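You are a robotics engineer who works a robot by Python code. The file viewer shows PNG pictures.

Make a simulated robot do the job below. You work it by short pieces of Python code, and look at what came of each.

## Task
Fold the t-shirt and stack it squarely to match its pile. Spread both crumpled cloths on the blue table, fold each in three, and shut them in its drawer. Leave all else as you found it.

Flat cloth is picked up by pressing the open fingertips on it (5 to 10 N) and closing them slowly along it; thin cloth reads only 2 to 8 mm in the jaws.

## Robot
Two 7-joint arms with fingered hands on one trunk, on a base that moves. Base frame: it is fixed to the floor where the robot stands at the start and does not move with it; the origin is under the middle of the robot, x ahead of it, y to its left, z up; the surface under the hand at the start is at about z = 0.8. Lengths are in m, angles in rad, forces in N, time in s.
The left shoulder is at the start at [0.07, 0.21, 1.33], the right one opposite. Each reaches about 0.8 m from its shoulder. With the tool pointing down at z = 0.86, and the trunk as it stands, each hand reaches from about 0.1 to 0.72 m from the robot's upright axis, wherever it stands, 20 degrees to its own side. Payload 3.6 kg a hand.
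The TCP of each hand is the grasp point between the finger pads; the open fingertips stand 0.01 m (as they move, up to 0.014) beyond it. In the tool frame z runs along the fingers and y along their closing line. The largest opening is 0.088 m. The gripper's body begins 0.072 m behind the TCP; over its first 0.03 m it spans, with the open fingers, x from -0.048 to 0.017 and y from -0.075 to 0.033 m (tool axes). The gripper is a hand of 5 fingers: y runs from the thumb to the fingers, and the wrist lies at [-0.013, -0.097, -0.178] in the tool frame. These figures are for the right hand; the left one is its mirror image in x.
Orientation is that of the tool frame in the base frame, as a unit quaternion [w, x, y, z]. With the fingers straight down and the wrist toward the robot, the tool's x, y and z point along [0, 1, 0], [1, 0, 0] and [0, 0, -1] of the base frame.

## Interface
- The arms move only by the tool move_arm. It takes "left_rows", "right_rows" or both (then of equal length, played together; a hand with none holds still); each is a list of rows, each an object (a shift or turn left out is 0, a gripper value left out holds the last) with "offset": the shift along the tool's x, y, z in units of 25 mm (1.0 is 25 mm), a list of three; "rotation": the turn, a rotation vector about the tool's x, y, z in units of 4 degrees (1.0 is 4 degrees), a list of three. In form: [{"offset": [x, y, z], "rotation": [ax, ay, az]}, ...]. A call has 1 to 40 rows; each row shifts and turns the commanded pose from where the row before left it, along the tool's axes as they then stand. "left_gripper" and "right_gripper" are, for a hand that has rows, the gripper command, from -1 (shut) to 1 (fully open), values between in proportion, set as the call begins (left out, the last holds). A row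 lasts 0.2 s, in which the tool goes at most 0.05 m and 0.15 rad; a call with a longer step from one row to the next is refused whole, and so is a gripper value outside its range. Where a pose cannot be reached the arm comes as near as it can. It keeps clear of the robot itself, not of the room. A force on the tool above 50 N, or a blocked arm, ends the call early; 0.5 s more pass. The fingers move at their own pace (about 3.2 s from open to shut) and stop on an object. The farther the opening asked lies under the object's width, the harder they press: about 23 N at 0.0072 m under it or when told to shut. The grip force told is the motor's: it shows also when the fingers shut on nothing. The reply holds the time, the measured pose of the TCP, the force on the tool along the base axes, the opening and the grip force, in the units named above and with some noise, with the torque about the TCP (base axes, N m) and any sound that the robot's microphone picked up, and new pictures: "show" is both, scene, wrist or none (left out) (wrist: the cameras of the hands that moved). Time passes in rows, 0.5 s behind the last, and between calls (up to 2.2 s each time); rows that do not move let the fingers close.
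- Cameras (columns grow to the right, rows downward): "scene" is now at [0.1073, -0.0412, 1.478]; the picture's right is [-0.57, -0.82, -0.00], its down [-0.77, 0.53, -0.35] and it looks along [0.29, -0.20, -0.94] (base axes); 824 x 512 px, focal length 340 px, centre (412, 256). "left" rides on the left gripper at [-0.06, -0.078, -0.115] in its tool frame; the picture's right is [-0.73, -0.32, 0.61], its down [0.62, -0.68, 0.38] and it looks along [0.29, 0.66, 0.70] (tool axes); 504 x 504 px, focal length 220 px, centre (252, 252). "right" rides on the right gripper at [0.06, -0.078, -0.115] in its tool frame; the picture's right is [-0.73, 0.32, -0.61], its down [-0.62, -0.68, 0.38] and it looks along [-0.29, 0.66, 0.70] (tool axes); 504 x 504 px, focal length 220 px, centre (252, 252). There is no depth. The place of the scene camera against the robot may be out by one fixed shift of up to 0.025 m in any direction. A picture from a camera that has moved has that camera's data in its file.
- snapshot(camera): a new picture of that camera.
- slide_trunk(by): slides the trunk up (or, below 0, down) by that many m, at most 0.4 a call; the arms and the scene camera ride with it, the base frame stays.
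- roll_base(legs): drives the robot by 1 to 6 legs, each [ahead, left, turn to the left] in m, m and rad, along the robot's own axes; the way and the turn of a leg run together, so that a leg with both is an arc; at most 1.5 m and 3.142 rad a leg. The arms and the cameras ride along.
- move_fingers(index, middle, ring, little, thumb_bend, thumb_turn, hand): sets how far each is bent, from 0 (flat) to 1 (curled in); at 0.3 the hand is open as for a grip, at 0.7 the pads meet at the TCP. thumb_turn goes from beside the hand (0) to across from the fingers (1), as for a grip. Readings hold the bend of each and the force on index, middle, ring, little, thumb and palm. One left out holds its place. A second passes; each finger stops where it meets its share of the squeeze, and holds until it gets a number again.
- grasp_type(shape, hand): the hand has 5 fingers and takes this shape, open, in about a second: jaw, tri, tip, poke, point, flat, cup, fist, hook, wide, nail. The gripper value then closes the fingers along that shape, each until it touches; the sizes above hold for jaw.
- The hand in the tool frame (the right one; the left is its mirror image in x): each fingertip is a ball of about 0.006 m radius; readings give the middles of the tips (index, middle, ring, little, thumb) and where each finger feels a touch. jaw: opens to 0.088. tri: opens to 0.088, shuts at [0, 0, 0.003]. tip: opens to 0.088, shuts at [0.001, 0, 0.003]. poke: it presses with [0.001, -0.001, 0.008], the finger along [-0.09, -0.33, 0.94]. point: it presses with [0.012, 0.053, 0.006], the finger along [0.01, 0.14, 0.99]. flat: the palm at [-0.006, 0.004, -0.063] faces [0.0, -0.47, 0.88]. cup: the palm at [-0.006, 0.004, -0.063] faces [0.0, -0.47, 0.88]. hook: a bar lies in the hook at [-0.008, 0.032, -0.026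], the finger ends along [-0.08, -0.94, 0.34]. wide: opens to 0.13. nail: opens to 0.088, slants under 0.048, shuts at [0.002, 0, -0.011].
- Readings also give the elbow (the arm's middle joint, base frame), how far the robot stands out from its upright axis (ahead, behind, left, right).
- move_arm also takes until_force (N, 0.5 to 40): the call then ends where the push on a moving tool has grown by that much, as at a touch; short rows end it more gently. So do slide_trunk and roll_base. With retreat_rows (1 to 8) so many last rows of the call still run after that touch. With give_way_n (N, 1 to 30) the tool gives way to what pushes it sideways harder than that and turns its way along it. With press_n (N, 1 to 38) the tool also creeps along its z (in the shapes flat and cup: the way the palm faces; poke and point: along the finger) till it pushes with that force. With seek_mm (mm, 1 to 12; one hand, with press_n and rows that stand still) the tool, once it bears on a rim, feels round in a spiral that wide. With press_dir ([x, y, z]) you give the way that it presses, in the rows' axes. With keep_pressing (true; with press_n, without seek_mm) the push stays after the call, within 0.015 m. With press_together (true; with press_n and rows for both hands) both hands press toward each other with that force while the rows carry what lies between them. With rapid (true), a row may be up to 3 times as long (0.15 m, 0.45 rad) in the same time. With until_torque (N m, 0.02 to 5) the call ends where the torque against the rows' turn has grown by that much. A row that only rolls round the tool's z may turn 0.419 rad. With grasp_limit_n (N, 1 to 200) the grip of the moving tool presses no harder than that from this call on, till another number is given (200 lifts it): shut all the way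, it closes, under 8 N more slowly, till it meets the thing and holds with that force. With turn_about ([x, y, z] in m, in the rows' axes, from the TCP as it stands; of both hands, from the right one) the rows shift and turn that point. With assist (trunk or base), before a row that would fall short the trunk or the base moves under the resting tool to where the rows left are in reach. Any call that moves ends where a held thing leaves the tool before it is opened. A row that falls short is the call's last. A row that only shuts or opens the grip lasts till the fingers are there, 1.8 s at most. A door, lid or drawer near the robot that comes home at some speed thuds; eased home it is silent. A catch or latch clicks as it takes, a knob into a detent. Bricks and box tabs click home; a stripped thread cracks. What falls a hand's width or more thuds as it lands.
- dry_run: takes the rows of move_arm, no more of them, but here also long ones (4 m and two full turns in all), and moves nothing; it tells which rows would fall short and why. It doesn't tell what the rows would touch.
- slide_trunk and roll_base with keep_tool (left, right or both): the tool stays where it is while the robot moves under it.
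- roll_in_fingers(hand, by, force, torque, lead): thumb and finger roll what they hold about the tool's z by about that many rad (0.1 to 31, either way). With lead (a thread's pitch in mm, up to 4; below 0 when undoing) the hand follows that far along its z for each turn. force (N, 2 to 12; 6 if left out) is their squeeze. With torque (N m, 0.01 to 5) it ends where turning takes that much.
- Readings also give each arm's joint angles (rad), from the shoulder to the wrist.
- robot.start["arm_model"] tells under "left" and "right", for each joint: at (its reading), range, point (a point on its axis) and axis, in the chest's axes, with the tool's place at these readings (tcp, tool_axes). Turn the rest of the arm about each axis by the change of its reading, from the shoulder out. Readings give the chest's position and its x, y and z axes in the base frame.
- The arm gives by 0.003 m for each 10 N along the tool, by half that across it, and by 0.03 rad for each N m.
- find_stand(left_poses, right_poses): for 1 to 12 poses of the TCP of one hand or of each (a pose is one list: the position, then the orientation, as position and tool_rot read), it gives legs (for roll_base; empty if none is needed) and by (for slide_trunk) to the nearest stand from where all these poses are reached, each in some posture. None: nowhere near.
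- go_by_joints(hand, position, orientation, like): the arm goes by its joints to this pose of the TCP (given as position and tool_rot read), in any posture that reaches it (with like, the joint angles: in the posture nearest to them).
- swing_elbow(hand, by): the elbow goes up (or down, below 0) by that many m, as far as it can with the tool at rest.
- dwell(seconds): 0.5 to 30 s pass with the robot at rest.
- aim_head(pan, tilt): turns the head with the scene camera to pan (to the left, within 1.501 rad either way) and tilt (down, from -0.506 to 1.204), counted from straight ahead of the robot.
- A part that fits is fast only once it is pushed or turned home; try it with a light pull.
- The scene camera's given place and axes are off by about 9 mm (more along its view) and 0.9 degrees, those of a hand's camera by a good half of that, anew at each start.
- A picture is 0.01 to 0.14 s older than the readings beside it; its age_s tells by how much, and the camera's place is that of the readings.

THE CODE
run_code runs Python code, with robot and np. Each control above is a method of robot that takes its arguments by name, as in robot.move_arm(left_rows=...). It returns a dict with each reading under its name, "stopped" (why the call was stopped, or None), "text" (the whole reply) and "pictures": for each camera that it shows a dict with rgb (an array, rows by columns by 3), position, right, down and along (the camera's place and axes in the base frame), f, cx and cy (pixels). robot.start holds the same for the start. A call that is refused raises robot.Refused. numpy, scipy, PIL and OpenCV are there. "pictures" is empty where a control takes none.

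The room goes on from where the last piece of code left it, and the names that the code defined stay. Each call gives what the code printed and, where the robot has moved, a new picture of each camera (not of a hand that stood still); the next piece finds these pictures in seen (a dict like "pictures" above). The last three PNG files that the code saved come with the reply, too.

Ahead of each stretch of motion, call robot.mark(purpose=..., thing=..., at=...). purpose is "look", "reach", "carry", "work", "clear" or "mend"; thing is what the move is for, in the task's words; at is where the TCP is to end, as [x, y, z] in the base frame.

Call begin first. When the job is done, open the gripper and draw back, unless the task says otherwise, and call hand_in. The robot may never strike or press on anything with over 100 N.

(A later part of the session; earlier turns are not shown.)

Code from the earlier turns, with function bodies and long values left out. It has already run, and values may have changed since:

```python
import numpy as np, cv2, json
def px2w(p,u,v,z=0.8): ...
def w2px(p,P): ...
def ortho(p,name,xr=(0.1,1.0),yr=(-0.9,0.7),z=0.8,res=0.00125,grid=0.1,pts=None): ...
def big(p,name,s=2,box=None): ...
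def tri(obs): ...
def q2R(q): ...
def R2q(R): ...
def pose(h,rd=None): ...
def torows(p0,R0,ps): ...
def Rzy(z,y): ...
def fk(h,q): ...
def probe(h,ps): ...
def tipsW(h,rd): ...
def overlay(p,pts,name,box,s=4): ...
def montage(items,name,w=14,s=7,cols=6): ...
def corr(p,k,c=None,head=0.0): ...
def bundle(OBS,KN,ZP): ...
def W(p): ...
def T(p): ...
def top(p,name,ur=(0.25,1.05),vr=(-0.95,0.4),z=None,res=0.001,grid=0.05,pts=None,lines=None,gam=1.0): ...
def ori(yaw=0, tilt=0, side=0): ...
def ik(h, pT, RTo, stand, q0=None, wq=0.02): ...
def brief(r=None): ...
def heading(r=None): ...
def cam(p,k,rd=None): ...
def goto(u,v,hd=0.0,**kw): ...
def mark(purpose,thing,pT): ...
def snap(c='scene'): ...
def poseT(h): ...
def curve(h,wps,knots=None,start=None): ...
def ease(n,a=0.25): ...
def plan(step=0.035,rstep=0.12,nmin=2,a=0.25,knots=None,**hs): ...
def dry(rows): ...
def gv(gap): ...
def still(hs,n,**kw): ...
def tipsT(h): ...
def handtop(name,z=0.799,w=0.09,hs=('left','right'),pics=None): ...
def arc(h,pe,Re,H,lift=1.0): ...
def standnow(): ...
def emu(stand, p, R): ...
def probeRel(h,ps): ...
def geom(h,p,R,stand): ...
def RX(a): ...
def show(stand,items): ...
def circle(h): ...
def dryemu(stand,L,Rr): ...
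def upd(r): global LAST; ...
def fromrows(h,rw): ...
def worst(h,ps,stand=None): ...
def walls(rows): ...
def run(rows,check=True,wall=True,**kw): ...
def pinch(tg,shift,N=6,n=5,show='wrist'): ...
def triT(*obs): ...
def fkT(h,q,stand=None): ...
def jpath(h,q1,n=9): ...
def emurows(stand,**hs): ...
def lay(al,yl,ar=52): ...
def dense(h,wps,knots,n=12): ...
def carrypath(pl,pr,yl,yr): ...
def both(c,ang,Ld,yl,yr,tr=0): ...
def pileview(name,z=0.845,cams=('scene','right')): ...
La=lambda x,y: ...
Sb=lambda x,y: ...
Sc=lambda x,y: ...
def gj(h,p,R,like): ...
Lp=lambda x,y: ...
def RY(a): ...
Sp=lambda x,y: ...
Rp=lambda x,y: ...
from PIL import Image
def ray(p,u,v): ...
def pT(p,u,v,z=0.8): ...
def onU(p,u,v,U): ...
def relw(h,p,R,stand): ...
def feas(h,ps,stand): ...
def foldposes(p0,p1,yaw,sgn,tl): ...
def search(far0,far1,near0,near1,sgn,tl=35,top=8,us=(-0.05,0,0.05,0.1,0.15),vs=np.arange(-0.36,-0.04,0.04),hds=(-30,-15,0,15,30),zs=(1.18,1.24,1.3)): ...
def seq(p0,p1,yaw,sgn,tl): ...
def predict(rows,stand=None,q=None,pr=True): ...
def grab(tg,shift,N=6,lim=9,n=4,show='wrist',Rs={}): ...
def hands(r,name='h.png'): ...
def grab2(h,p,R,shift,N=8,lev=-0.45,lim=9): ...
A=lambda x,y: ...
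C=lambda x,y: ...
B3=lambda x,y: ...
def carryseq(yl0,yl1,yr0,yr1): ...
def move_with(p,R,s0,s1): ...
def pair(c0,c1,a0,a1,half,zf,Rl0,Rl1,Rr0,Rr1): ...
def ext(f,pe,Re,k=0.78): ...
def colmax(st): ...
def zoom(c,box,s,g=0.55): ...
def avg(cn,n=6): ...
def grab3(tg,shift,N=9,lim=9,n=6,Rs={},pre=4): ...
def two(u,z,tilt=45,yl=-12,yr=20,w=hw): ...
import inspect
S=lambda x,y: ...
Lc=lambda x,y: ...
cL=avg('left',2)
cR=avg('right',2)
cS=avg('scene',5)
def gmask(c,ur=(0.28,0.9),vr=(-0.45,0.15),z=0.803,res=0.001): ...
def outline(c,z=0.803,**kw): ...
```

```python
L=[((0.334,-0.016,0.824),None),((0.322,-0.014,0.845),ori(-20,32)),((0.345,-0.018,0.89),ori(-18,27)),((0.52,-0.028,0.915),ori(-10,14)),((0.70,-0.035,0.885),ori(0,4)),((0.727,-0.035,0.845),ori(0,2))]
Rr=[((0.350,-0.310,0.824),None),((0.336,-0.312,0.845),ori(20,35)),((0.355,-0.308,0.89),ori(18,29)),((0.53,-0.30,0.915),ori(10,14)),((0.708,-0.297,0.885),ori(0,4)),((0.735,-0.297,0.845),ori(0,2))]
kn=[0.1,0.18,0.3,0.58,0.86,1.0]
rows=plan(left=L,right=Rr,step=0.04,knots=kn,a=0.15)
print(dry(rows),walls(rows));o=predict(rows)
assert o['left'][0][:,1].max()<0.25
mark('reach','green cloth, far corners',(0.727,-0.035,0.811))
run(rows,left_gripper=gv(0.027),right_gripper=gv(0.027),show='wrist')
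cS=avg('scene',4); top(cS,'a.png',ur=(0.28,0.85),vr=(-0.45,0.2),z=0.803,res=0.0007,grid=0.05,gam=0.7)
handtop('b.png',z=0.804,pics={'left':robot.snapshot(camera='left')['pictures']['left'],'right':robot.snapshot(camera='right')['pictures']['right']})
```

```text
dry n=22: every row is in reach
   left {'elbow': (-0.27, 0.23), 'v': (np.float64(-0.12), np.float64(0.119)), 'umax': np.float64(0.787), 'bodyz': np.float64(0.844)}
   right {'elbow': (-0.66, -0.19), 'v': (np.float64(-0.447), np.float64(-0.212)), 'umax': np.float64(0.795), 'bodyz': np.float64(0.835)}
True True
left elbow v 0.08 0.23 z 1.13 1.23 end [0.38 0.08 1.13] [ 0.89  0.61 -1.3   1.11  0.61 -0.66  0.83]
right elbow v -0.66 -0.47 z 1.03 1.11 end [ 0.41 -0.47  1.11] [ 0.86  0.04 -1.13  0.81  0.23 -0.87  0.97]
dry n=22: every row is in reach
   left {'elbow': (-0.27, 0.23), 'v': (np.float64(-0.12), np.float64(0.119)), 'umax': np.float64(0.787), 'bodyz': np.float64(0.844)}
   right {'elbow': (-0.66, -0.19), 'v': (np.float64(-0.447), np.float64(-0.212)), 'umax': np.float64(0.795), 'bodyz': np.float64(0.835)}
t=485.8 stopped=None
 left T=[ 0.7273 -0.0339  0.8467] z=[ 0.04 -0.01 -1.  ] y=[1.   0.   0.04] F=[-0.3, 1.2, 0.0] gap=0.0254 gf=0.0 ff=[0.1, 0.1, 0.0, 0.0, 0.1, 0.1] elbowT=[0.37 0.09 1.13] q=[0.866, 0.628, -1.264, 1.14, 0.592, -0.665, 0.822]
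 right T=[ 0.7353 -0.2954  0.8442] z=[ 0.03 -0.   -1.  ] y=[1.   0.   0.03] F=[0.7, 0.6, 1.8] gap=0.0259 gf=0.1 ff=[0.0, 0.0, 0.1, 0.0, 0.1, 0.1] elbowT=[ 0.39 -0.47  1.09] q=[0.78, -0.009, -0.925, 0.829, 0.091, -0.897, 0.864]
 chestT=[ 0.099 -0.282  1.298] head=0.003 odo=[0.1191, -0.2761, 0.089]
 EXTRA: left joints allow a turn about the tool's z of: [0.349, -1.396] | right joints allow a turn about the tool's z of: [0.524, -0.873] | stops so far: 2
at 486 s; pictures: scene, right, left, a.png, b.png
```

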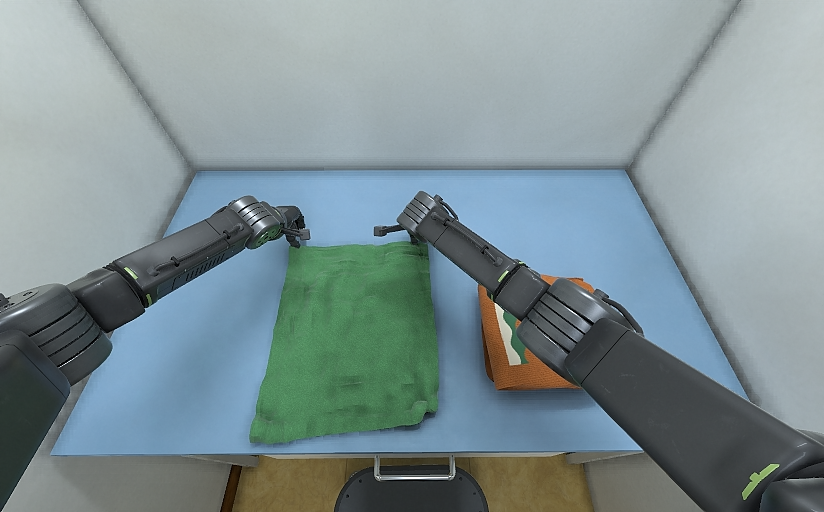

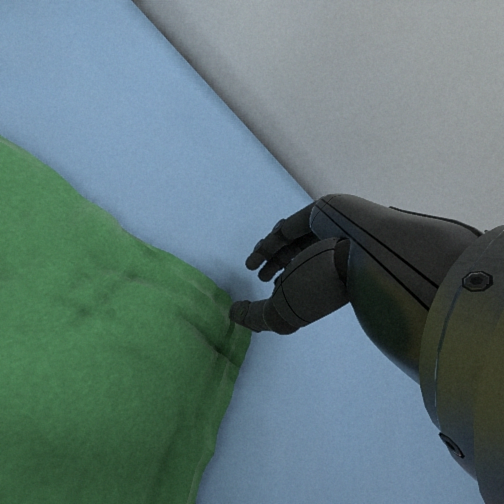

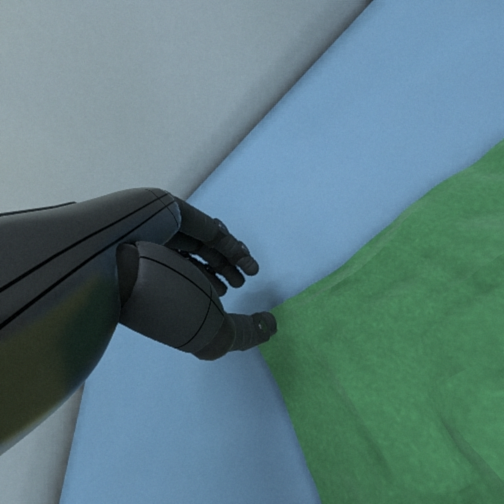

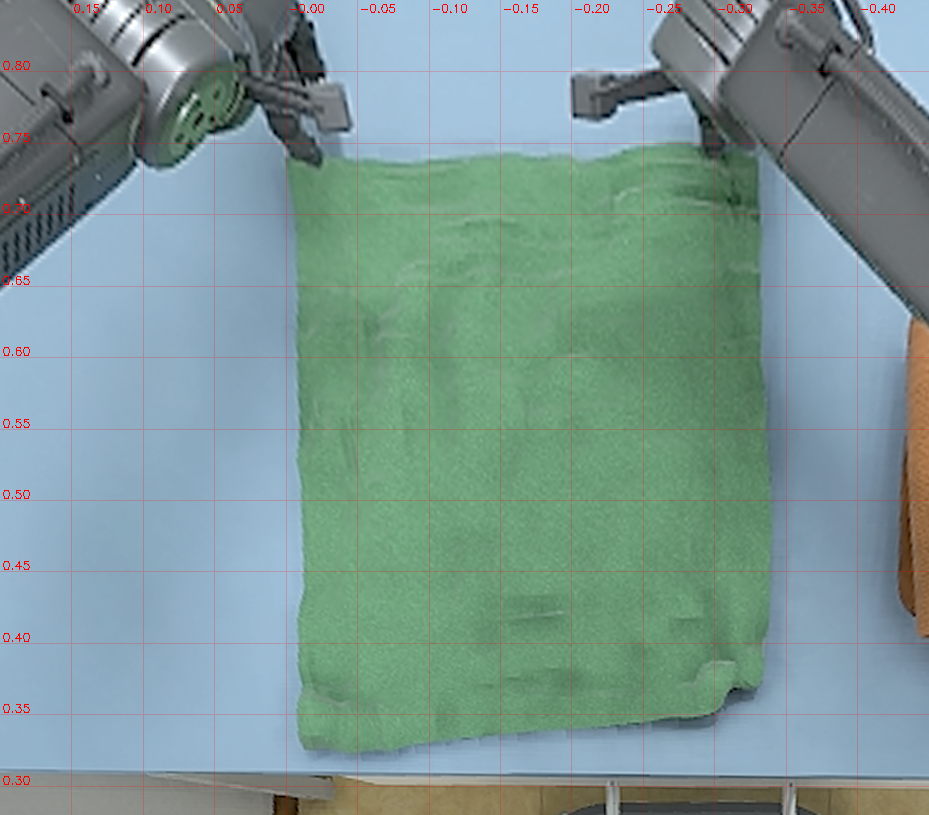

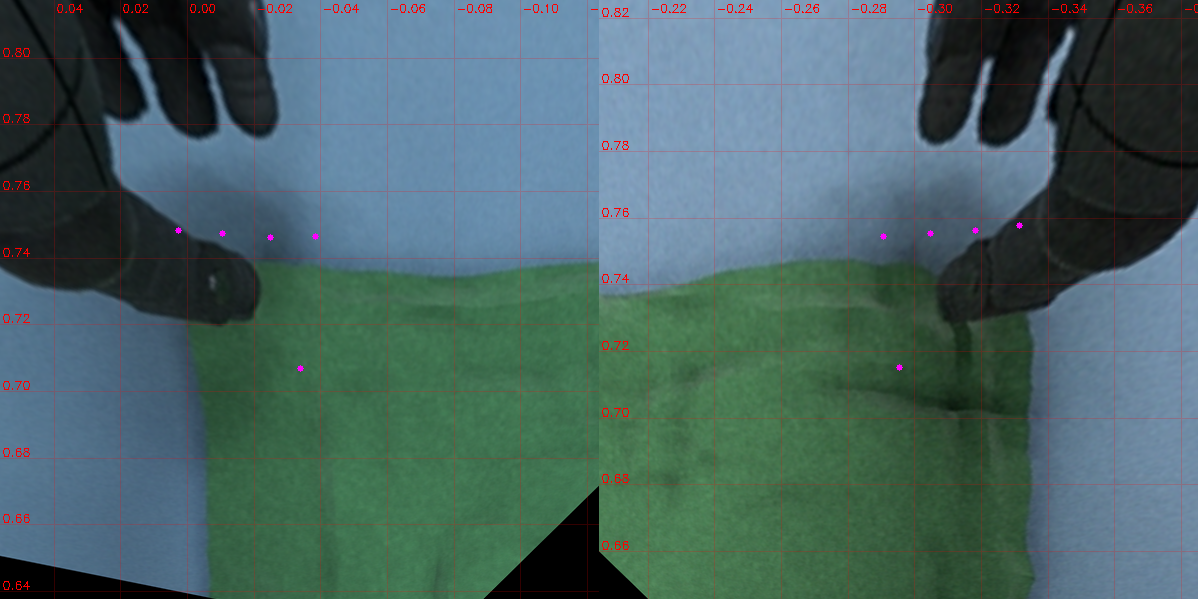

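```python
r=grab3({'left':(0.727,-0.034,0.8125),'right':(0.734,-0.297,0.8125)},{'left':-0.008,'right':-0.008},N=8,lim=9,Rs={'left':ori(0,2),'right':ori(0,2)})
```

```text
dry n=4: every row is in reach
   left {'elbow': (-0.18, 0.09), 'v': (np.float64(-0.119), np.float64(0.04)), 'umax': np.float64(0.787), 'bodyz': np.float64(0.89)}
   right {'elbow': (-0.48, -0.31), 'v': (np.float64(-0.37), np.float64(-0.211)), 'umax': np.float64(0.795), 'bodyz': np.float64(0.89)}
t=487.2 stopped=None
 left T=[ 0.7269 -0.0338  0.8124] z=[ 0.04  0.   -1.  ] y=[ 1.   -0.    0.04] F=[0.1, 0.5, 0.1] gap=0.0254 gf=0.0 ff=[0.0, 0.0, 0.0, 0.0, 0.1, 0.1] elbowT=[0.37 0.07 1.12] q=[0.836, 0.557, -1.272, 0.998, 0.571, -0.576, 0.808]
 right T=[ 0.7342 -0.2974  0.8131] z=[ 0.03 -0.   -1.  ] y=[1.   0.   0.03] F=[0.9, 0.6, 1.3] gap=0.0259 gf=0.0 ff=[0.1, 0.0, 0.0, 0.0, 0.1, 0.0] elbowT=[ 0.4  -0.46  1.1 ] q=[0.822, -0.04, -1.059, 0.653, 0.147, -0.763, 0.948]
 chestT=[ 0.099 -0.282  1.298] head=0.003 odo=[0.1191, -0.2761, 0.089]
 EXTRA: left joints allow a turn about the tool's z of: [0.175, -1.222] | right joints allow a turn about the tool's z of: [0.349, -0.524] | stops so far: 2
   left {'elbow': (-0.16, 0.07), 'v': (np.float64(-0.119), np.float64(0.039)), 'umax': np.float64(0.787), 'bodyz': np.float64(0.889)}
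   right {'elbow': (-0.46, -0.33), 'v': (np.float64(-0.37), np.float64(-0.212)), 'umax': np.float64(0.794), 'bodyz': np.float64(0.891)}
t=488.3 stopped=None
 left T=[ 0.7262 -0.0336  0.8109] z=[ 0.03  0.   -1.  ] y=[1.   0.   0.03] F=[-0.6, 0.7, 7.8] gap=0.0254 gf=0.1 ff=[0.1, 0.0, 0.1, 0.1, 0.0, 0.0] elbowT=[0.38 0.06 1.12] q=[0.843, 0.543, -1.278, 0.967, 0.606, -0.571, 0.777]
 right T=[ 0.7336 -0.2978  0.811 ] z=[ 0.03 -0.   -1.  ] y=[1.   0.   0.03] F=[0.5, 0.4, 7.3] gap=0.0268 gf=0.1 ff=[0.1, 0.1, 0.0, 0.0, 0.0, 0.0] elbowT=[ 0.4  -0.45  1.1 ] q=[0.827, -0.056, -1.056, 0.609, 0.148, -0.738, 0.941]
 chestT=[ 0.097 -0.282  1.298] head=0.003 odo=[0.1191, -0.2761, 0.089]
 EXTRA: left joints allow a turn about the tool's z of: [0.175, -1.047] | right joints allow a turn about the tool's z of: [0.349, -0.524] | stops so far: 2
[[ 0.7455 -0.0382  0.8075]
 [ 0.7452 -0.0247  0.8077]
 [ 0.7462 -0.0103  0.811 ]
 [ 0.7474  0.0029  0.8224]
 [ 0.7077 -0.0333  0.8081]]
[[ 0.7527 -0.293   0.8087]
 [ 0.7535 -0.3071  0.8078]
 [ 0.7545 -0.3205  0.8104]
 [ 0.7561 -0.3337  0.8209]
 [ 0.7137 -0.2987  0.808 ]]
   left {'elbow': (-0.16, 0.07), 'v': (np.float64(-0.119), np.float64(0.039)), 'umax': np.float64(0.785), 'bodyz': np.float64(0.889)}
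   right {'elbow': (-0.47, -0.33), 'v': (np.float64(-0.371), np.float64(-0.213)), 'umax': np.float64(0.792), 'bodyz': np.float64(0.888)}
t=490.6 stopped=None
 left T=[ 0.7195 -0.0333  0.8104] z=[ 0.03  0.   -1.  ] y=[1.   0.   0.03] F=[-0.5, 1.9, 6.8] gap=0.0000 gf=9.1 ff=[0.0, 0.0, 0.0, 0.1, 0.0, 0.1] elbowT=[0.37 0.07 1.12] q=[0.822, 0.567, -1.267, 1.019, 0.564, -0.585, 0.815]
 right T=[ 0.726  -0.2975  0.81  ] z=[ 0.04  0.   -1.  ] y=[1.   0.   0.04] F=[1.4, 0.2, 4.4] gap=0.0000 gf=9.2 ff=[0.0, 0.1, 0.1, 0.0, 0.0, 0.1] elbowT=[ 0.39 -0.46  1.09] q=[0.794, -0.019, -1.058, 0.705, 0.122, -0.778, 0.972]
 chestT=[ 0.097 -0.282  1.298] head=0.003 odo=[0.1191, -0.2761, 0.089]
 EXTRA: left joints allow a turn about the tool's z of: [0.175, -1.222] | right joints allow a turn about the tool's z of: [0.349, -0.524] | stops so far: 2
[[ 0.7185 -0.0394  0.8078]
 [ 0.7178 -0.0242  0.807 ]
 [ 0.7183 -0.0097  0.8093]
 [ 0.7193  0.0026  0.8208]
 [ 0.7168 -0.0332  0.8082]]
[[ 0.7268 -0.2921  0.8065]
 [ 0.7241 -0.3059  0.8069]
 [ 0.7241 -0.3207  0.8099]
 [ 0.7256 -0.3322  0.8211]
 [ 0.7218 -0.2981  0.8092]]
at 491 s; pictures: scene, right, left, h.png
```

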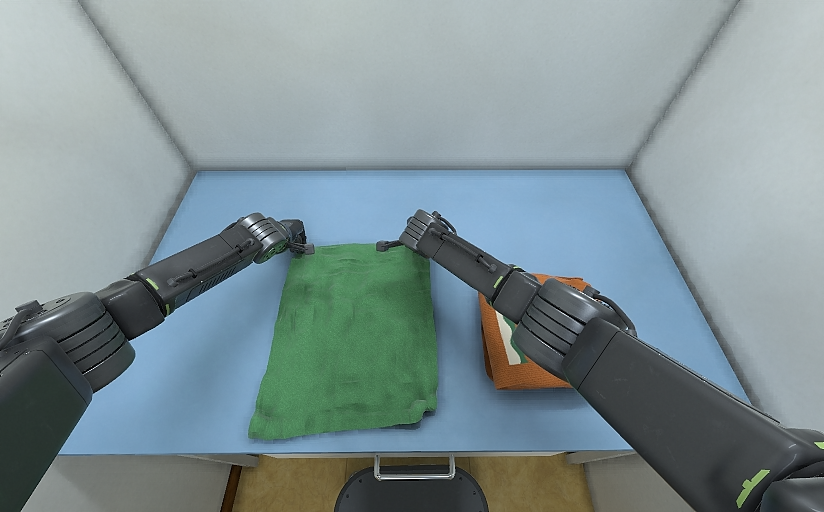

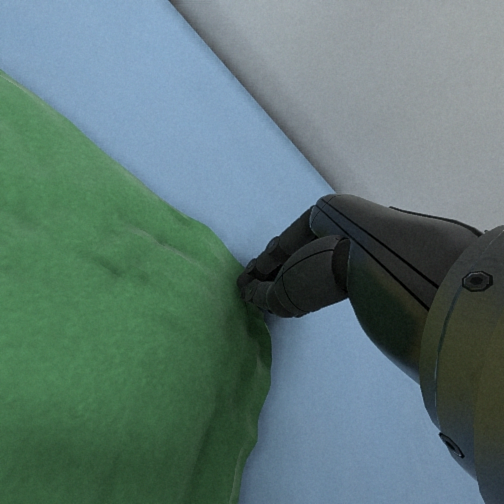

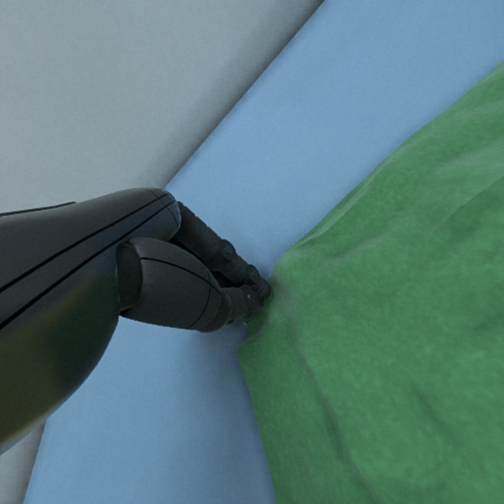

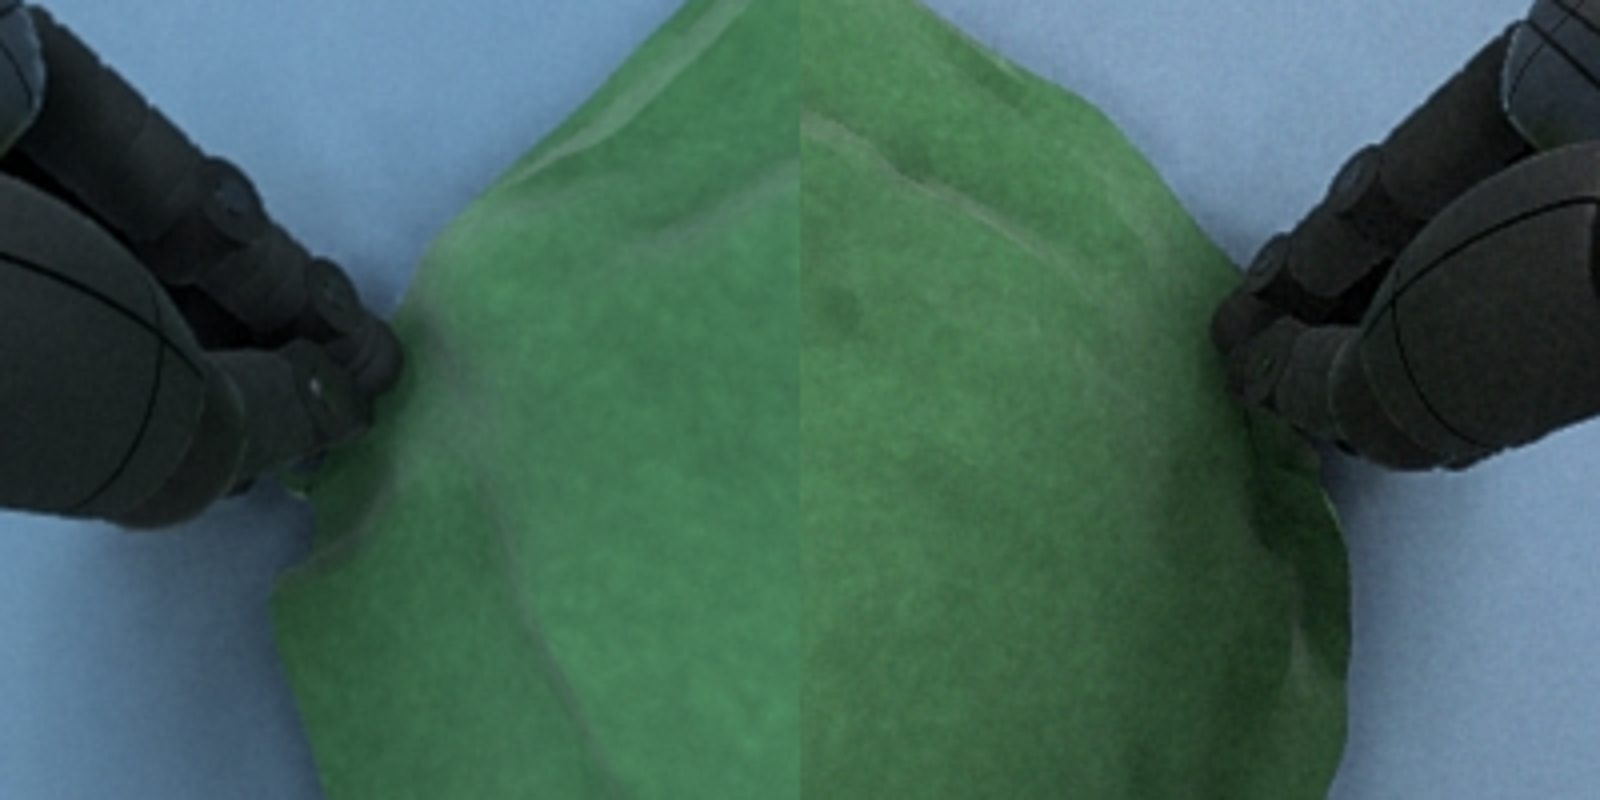

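```python
import linecache
keys=[k for k in linecache.cache if not k.startswith('/')]
print(len(keys),keys[-3:])
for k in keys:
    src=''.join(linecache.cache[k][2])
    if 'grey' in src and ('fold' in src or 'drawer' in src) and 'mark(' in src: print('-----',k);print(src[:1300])
```

```text
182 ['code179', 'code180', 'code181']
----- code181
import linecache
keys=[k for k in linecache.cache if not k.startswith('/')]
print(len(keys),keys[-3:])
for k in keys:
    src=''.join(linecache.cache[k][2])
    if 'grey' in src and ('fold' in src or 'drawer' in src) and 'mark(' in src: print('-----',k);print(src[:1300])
at 491 s; pictures: none, as the robot has not moved
```

```python
mark('work','green cloth, fold the far third',(0.514,-0.042,0.831))
rows=plan(step=0.018,nmin=3,left=[((0.696,-0.0345,0.853),ori(0,8))],right=[((0.703,-0.2985,0.853),ori(0,8))])
r=run(rows,show='wrist'); hands(r)
```

```text
dry n=4: every row is in reach
   left {'elbow': (-0.21, 0.12), 'v': (np.float64(-0.12), np.float64(0.039)), 'umax': np.float64(0.775), 'bodyz': np.float64(0.894)}
   right {'elbow': (-0.53, -0.27), 'v': (np.float64(-0.372), np.float64(-0.213)), 'umax': np.float64(0.782), 'bodyz': np.float64(0.893)}
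t=492.0 stopped=None
 left T=[ 0.6957 -0.0349  0.8494] z=[ 0.14  0.   -0.99] y=[0.99 0.   0.14] F=[0.4, 0.5, -0.8] gap=0.0000 gf=3.3 ff=[0.1, 0.0, 0.0, 0.0, 0.0, 0.0] elbowT=[0.33 0.11 1.12] q=[0.717, 0.726, -1.171, 1.375, 0.305, -0.691, 1.03]
 right T=[ 0.7028 -0.2988  0.8519] z=[ 0.14 -0.   -0.99] y=[0.99 0.   0.14] F=[0.6, 0.3, 1.1] gap=0.0000 gf=2.9 ff=[0.0, 0.1, 0.1, 0.0, 0.0, 0.1] elbowT=[ 0.37 -0.51  1.07] q=[0.693, 0.147, -1.059, 1.159, -0.016, -0.99, 1.075]
 chestT=[ 0.099 -0.282  1.298] head=0.003 odo=[0.1191, -0.2761, 0.089]
 EXTRA: left joints allow a turn about the tool's z of: [0.524, -1.047] | right joints allow a turn about the tool's z of: [0.873, -0.873] | stops so far: 2
at 492 s; pictures: scene, right, left, h.png
```

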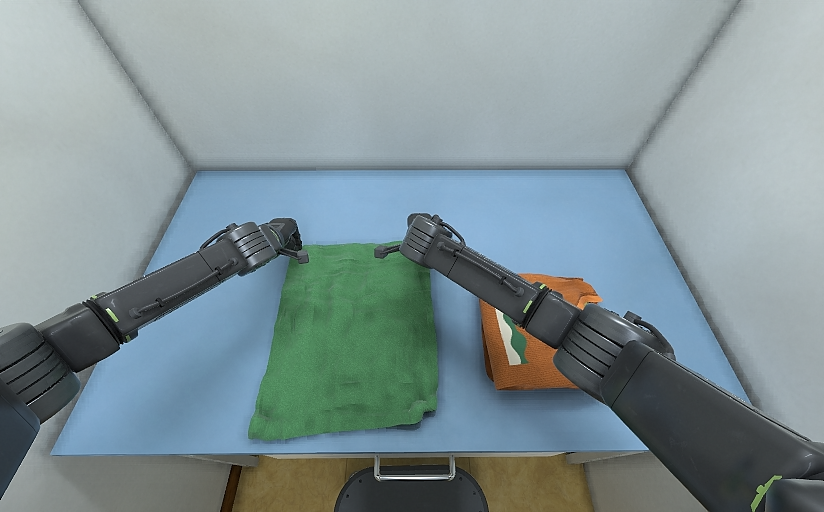

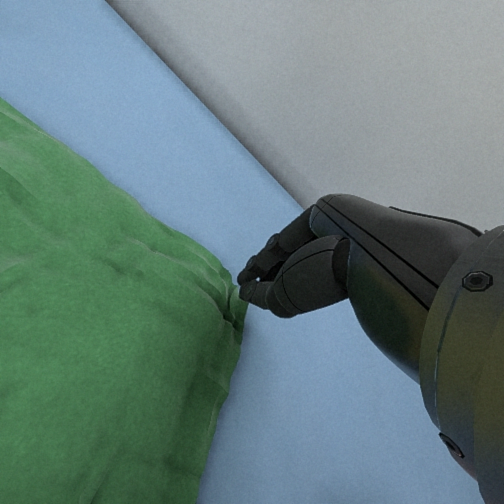

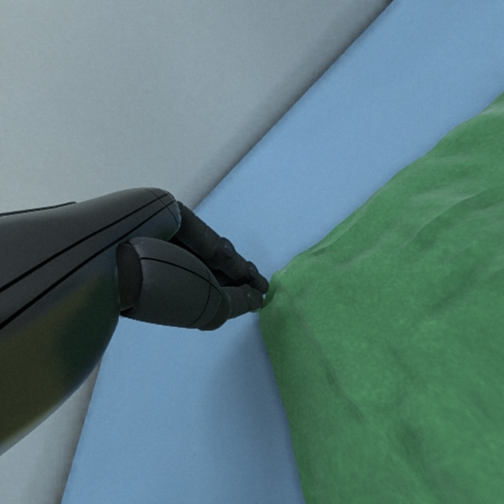

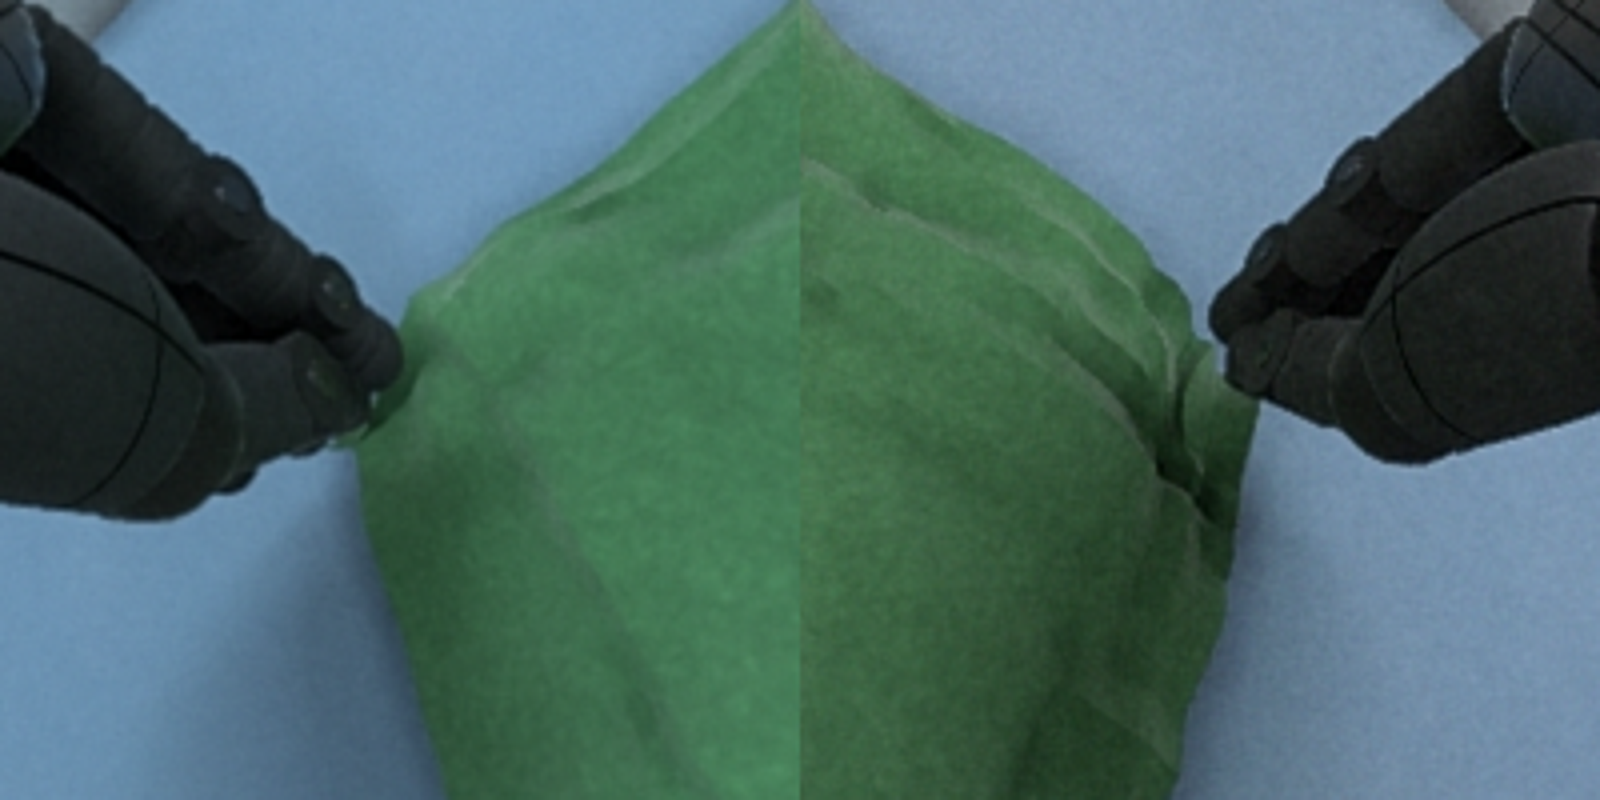

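```python
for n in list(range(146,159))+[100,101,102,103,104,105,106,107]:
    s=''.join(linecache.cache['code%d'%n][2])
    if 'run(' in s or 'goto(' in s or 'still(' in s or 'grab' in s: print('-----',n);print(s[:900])
cL=avg('left',3);cR=avg('right',3)
a=top(cL,None,ur=(0.66,0.80),vr=(-0.11,0.03),z=0.803,res=0.0002,grid=0.02,gam=0.7)
b=top(cR,None,ur=(0.66,0.80),vr=(-0.37,-0.23),z=0.803,res=0.0002,grid=0.02,gam=0.7)
Image.fromarray(np.hstack([a[:699,:699],b[:699,:699]])).save('a.png')
```

```text
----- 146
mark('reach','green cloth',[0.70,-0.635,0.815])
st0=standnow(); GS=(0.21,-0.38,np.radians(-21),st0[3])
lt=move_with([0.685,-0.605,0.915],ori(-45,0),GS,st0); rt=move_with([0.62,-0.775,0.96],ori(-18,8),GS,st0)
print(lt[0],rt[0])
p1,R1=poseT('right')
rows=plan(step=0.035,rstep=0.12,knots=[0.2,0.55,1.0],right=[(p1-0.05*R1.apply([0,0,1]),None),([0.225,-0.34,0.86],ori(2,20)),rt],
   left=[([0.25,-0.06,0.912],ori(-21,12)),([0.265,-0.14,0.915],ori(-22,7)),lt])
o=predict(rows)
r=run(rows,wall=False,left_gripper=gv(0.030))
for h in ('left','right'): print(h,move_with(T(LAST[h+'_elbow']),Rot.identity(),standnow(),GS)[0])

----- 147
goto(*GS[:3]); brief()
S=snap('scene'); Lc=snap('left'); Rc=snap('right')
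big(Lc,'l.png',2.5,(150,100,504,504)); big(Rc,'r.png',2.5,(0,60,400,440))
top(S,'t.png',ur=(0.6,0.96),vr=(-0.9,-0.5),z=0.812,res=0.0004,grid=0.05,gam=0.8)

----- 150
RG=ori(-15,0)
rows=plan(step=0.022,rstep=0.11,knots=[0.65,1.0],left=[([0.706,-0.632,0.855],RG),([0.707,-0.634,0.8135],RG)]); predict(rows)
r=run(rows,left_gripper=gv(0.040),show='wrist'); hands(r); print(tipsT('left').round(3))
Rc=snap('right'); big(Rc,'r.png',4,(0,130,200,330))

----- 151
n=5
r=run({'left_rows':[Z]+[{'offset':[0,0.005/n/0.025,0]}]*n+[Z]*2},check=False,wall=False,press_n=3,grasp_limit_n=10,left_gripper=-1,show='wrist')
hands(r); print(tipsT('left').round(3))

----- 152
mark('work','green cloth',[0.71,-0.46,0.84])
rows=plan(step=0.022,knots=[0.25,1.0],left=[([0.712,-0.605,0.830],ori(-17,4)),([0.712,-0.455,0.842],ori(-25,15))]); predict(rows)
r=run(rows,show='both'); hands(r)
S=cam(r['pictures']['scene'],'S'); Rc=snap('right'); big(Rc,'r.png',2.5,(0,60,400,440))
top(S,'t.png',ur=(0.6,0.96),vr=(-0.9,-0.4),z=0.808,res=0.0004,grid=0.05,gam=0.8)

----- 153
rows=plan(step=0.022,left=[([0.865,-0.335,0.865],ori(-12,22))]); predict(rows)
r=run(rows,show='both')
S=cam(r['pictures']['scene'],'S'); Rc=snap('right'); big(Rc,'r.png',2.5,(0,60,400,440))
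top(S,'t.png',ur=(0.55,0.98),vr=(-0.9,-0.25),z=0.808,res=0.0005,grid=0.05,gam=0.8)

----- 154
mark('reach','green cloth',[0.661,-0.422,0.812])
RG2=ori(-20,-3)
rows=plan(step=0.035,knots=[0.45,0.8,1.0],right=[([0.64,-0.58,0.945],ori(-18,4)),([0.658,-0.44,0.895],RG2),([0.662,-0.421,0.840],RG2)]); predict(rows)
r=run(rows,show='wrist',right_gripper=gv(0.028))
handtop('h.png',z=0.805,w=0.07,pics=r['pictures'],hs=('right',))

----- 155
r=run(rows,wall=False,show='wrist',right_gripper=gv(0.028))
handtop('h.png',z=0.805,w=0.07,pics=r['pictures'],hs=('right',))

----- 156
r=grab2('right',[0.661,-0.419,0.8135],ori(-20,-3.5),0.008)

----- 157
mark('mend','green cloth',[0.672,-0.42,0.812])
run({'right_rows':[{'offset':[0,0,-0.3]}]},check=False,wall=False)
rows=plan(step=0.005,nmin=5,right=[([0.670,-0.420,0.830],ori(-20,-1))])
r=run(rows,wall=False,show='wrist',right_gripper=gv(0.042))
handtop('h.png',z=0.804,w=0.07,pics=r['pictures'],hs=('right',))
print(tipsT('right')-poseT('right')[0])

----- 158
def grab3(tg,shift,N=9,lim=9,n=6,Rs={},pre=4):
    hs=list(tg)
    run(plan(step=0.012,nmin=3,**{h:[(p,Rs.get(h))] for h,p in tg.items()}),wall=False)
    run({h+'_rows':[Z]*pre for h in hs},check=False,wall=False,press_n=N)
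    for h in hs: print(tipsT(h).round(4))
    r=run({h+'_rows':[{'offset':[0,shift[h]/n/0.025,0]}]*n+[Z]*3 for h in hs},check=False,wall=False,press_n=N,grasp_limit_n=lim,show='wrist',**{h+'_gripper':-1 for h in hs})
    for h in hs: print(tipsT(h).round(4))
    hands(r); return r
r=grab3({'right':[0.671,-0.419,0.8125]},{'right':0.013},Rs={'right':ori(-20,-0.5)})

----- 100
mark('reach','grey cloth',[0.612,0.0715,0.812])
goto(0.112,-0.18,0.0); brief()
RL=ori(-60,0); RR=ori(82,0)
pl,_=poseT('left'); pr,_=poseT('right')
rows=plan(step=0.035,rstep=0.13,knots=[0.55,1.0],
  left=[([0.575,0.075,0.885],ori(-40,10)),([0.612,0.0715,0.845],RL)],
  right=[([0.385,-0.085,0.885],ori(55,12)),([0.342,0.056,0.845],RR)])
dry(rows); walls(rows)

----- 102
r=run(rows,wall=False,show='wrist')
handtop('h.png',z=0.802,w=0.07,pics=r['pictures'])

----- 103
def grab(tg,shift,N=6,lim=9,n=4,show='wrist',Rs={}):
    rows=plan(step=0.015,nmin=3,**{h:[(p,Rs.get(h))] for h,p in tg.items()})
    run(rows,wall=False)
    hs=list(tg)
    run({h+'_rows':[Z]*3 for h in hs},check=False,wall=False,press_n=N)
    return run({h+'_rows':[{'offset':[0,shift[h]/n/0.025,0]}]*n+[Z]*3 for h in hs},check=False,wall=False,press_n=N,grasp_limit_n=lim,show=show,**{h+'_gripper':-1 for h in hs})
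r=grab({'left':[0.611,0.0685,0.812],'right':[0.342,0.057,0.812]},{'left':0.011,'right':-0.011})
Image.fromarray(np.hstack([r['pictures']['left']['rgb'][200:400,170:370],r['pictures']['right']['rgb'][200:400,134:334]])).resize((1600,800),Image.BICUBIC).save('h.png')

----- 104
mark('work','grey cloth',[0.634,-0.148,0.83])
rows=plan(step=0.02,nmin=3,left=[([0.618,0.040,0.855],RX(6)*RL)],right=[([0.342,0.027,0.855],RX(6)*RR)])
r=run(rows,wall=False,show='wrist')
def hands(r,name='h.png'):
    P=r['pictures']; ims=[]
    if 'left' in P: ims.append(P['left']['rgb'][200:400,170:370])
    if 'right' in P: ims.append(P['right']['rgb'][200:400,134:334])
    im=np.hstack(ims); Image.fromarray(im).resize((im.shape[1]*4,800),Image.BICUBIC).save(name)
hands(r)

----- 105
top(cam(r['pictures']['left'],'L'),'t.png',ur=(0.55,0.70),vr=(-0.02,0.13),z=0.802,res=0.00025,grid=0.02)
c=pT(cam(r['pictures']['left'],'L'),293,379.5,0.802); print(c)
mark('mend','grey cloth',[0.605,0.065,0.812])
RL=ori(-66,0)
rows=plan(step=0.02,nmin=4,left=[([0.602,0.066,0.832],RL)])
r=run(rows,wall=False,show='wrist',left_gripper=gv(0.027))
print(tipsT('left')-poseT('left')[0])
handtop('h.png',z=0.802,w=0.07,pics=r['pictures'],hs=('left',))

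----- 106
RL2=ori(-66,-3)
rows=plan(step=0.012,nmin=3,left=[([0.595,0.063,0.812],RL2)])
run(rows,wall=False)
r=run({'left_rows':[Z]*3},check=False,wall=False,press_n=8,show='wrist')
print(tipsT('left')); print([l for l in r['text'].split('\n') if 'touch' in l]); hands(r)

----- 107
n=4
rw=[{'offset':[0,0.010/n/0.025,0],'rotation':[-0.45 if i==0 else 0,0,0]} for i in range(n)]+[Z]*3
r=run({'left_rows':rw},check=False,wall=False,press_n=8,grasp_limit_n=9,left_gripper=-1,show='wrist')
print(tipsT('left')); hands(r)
at 492 s; pictures: a.png
```

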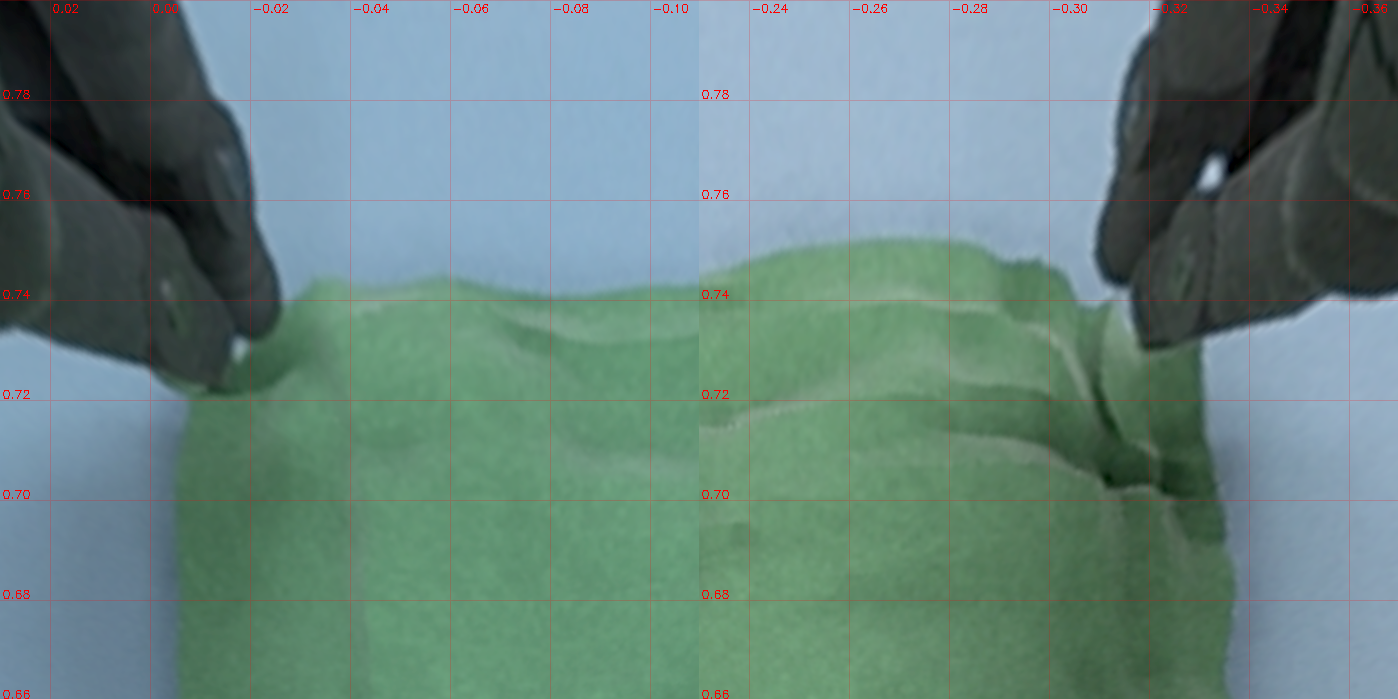

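```python
mark('mend','green cloth, far corners',(0.714,-0.039,0.811))
R0=ori(0,-0.7)
rows=plan(step=0.006,nmin=5,left=[((0.713,-0.039,0.832),R0)],right=[((0.7185,-0.291,0.832),R0)])
r=run(rows,show='wrist',left_gripper=gv(0.041),right_gripper=gv(0.041))
handtop('b.png',z=0.803,w=0.07,pics=r['pictures'])
print(tipsT('left').round(4));print(tipsT('right').round(4))
```

```text
dry n=6: every row is in reach
   left {'elbow': (-0.21, 0.12), 'v': (np.float64(-0.124), np.float64(0.037)), 'umax': np.float64(0.773), 'bodyz': np.float64(0.913)}
   right {'elbow': (-0.53, -0.27), 'v': (np.float64(-0.37), np.float64(-0.206)), 'umax': np.float64(0.778), 'bodyz': np.float64(0.913)}
t=494.0 stopped=None
 left T=[ 0.7128 -0.0387  0.8314] z=[-0.01  0.   -1.  ] y=[ 1.    0.   -0.01] F=[-0.8, 0.8, 0.1] gap=0.0409 gf=0.1 ff=[0.1, 0.0, 0.1, 0.0, 0.0, 0.0] elbowT=[0.37 0.08 1.13] q=[0.836, 0.613, -1.243, 1.14, 0.604, -0.705, 0.796]
 right T=[ 0.719  -0.2905  0.8315] z=[-0.01  0.   -1.  ] y=[ 1.   -0.   -0.01] F=[0.5, 0.6, 1.6] gap=0.0391 gf=0.0 ff=[0.0, 0.1, 0.0, 0.0, 0.0, 0.0] elbowT=[ 0.39 -0.47  1.09] q=[0.792, 0.012, -1.03, 0.84, 0.178, -0.918, 0.918]
 chestT=[ 0.099 -0.282  1.298] head=0.003 odo=[0.1191, -0.2761, 0.089]
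 EXTRA: left joints allow a turn about the tool's z of: [0.349, -1.396] | right joints allow a turn about the tool's z of: [0.524, -0.698] | stops so far: 2
[[ 0.7388 -0.043   0.828 ]
 [ 0.7396 -0.0289  0.8281]
 [ 0.7392 -0.0149  0.8306]
 [ 0.7409 -0.0019  0.8409]
 [ 0.6862 -0.0397  0.8298]]
[[ 0.7449 -0.2854  0.8274]
 [ 0.7459 -0.2995  0.8271]
 [ 0.7454 -0.3135  0.8315]
 [ 0.7471 -0.326   0.8413]
 [ 0.6924 -0.2911  0.8287]]
at 494 s; pictures: scene, right, left, b.png
```

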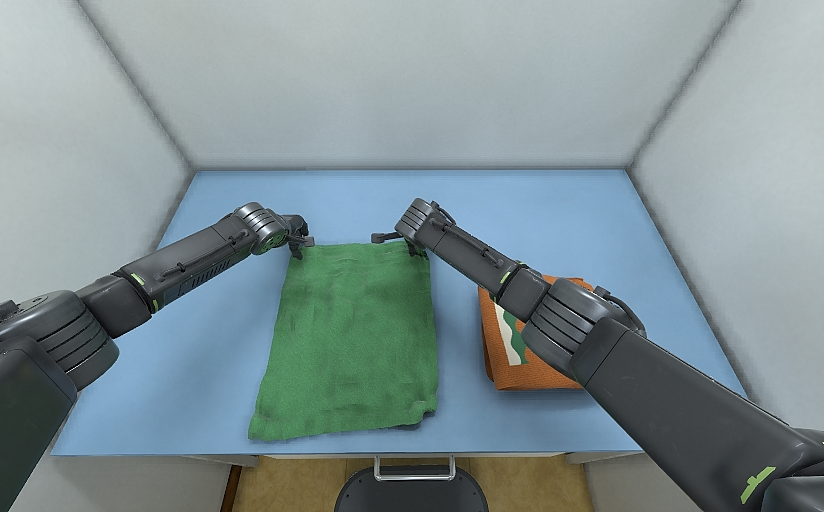

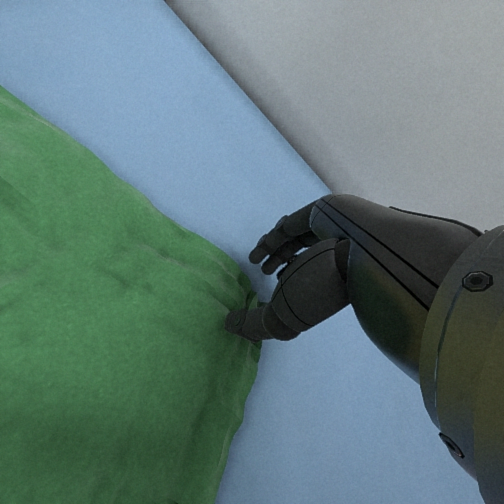

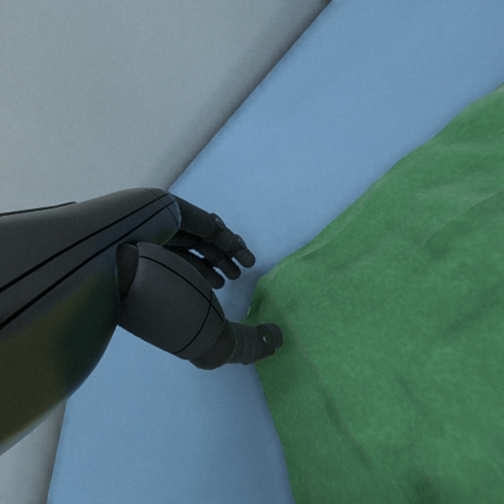

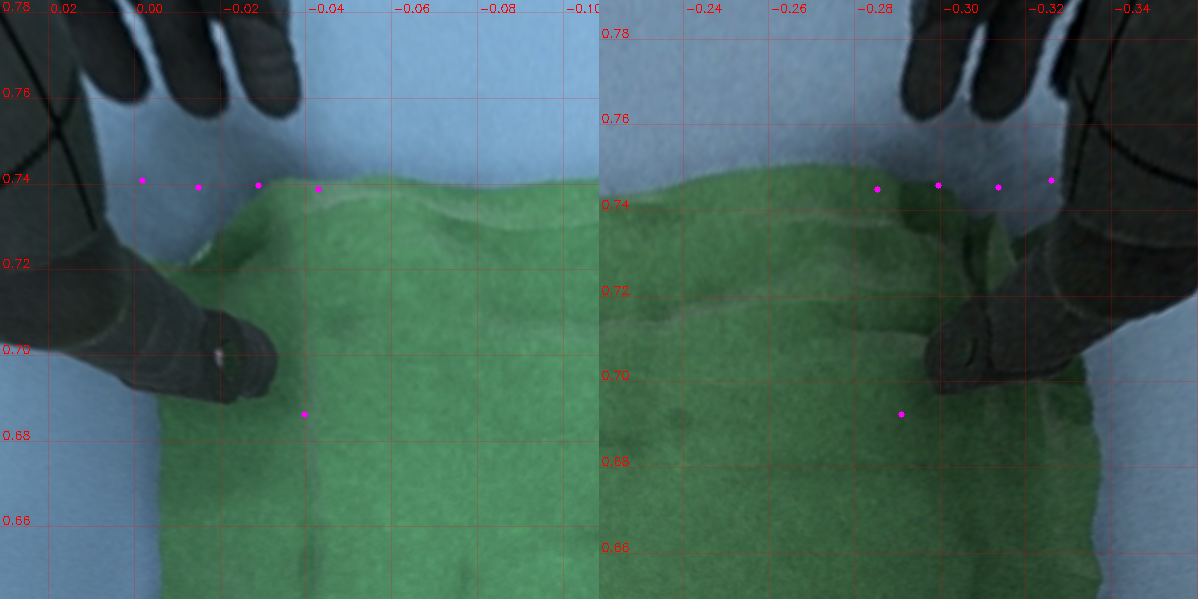

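```python
R0=ori(0,-0.3)
r=grab3({'left':(0.709,-0.039,0.8125),'right':(0.7165,-0.291,0.8125)},{'left':-0.010,'right':-0.010},N=9,lim=9,Rs={'left':R0,'right':R0})
```

```text
dry n=3: every row is in reach
   left {'elbow': (-0.18, 0.08), 'v': (np.float64(-0.124), np.float64(0.034)), 'umax': np.float64(0.772), 'bodyz': np.float64(0.893)}
   right {'elbow': (-0.48, -0.31), 'v': (np.float64(-0.364), np.float64(-0.206)), 'umax': np.float64(0.778), 'bodyz': np.float64(0.893)}
t=495.3 stopped=None
 left T=[ 0.7087 -0.0392  0.8124] z=[-0.01  0.   -1.  ] y=[ 1.    0.   -0.01] F=[-0.5, 1.2, 0.6] gap=0.0409 gf=0.0 ff=[0.0, 0.1, 0.1, 0.1, 0.1, 0.1] elbowT=[0.37 0.07 1.12] q=[0.808, 0.585, -1.241, 1.086, 0.581, -0.661, 0.799]
 right T=[ 0.7168 -0.291   0.8128] z=[-0.  0. -1.] y=[ 1. -0. -0.] F=[0.5, 1.2, 1.9] gap=0.0391 gf=0.1 ff=[0.0, 0.0, 0.0, 0.0, 0.1, 0.1] elbowT=[ 0.39 -0.46  1.09] q=[0.782, -0.014, -1.035, 0.761, 0.148, -0.85, 0.935]
 chestT=[ 0.099 -0.282  1.298] head=0.003 odo=[0.1191, -0.2761, 0.089]
 EXTRA: left joints allow a turn about the tool's z of: [0.175, -1.222] | right joints allow a turn about the tool's z of: [0.524, -0.524] | stops so far: 2
   left {'elbow': (-0.18, 0.08), 'v': (np.float64(-0.125), np.float64(0.033)), 'umax': np.float64(0.769), 'bodyz': np.float64(0.893)}
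   right {'elbow': (-0.47, -0.32), 'v': (np.float64(-0.364), np.float64(-0.206)), 'umax': np.float64(0.777), 'bodyz': np.float64(0.893)}
t=496.3 stopped=None
 left T=[ 0.7091 -0.0393  0.8099] z=[-0.  0. -1.] y=[ 1.  0. -0.] F=[0.6, 1.6, 9.0] gap=0.0412 gf=0.0 ff=[1.9, 2.7, 0.0, 0.0, 0.1, 0.0] elbowT=[0.37 0.07 1.12] q=[0.803, 0.572, -1.239, 1.061, 0.571, -0.641, 0.799]
 right T=[ 0.7164 -0.2912  0.8101] z=[-0.  0. -1.] y=[ 1. -0. -0.] F=[0.6, 0.8, 6.9] gap=0.0410 gf=0.0 ff=[1.1, 0.0, 0.1, 0.0, 0.1, 0.1] elbowT=[ 0.39 -0.46  1.09] q=[0.787, -0.03, -1.033, 0.721, 0.148, -0.826, 0.934]
 chestT=[ 0.097 -0.282  1.298] head=0.003 odo=[0.1191, -0.2761, 0.089]
 EXTRA: left joints allow a turn about the tool's z of: [0.175, -1.222] | right joints allow a turn about the tool's z of: [0.349, -0.524] | stops so far: 2
[[ 0.7351 -0.0436  0.8067]
 [ 0.7354 -0.0301  0.8064]
 [ 0.7354 -0.0155  0.8093]
 [ 0.737  -0.0025  0.8196]
 [ 0.6825 -0.0403  0.8081]]
[[ 0.7422 -0.2861  0.8063]
 [ 0.7433 -0.2995  0.8067]
 [ 0.7427 -0.3142  0.8104]
 [ 0.7443 -0.3267  0.8201]
 [ 0.6897 -0.2917  0.807 ]]
   left {'elbow': (-0.18, 0.08), 'v': (np.float64(-0.124), np.float64(0.034)), 'umax': np.float64(0.767), 'bodyz': np.float64(0.89)}
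   right {'elbow': (-0.48, -0.31), 'v': (np.float64(-0.364), np.float64(-0.206)), 'umax': np.float64(0.775), 'bodyz': np.float64(0.89)}
t=498.8 stopped=None
 left T=[ 0.6996 -0.0399  0.8113] z=[-0. -0. -1.] y=[ 1.  0. -0.] F=[0.3, 0.9, 11.9] gap=0.0000 gf=6.5 ff=[0.1, 3.4, 0.0, 0.1, 0.0, 0.1] elbowT=[0.36 0.08 1.11] q=[0.784, 0.602, -1.23, 1.122, 0.545, -0.661, 0.829]
 right T=[ 0.7061 -0.2912  0.8113] z=[-0.  0. -1.] y=[ 1. -0. -0.] F=[0.9, 2.4, 7.0] gap=0.0000 gf=9.3 ff=[0.0, 0.1, 0.1, 0.1, 0.0, 0.1] elbowT=[ 0.39 -0.47  1.08] q=[0.752, 0.007, -1.035, 0.819, 0.129, -0.871, 0.955]
 chestT=[ 0.096 -0.283  1.298] head=0.003 odo=[0.1191, -0.2761, 0.089]
 EXTRA: left joints allow a turn about the tool's z of: [0.349, -1.396] | right joints allow a turn about the tool's z of: [0.524, -0.698] | stops so far: 2
[[ 0.7047 -0.0448  0.8073]
 [ 0.6997 -0.0295  0.8073]
 [ 0.6991 -0.017   0.8099]
 [ 0.6993 -0.0034  0.8211]
 [ 0.6896 -0.0401  0.8075]]
[[ 0.7082 -0.2861  0.8076]
 [ 0.7086 -0.3004  0.8086]
 [ 0.705  -0.3142  0.8104]
 [ 0.7067 -0.327   0.8216]
 [ 0.6958 -0.2913  0.8084]]
at 499 s; pictures: scene, right, left, h.png
```

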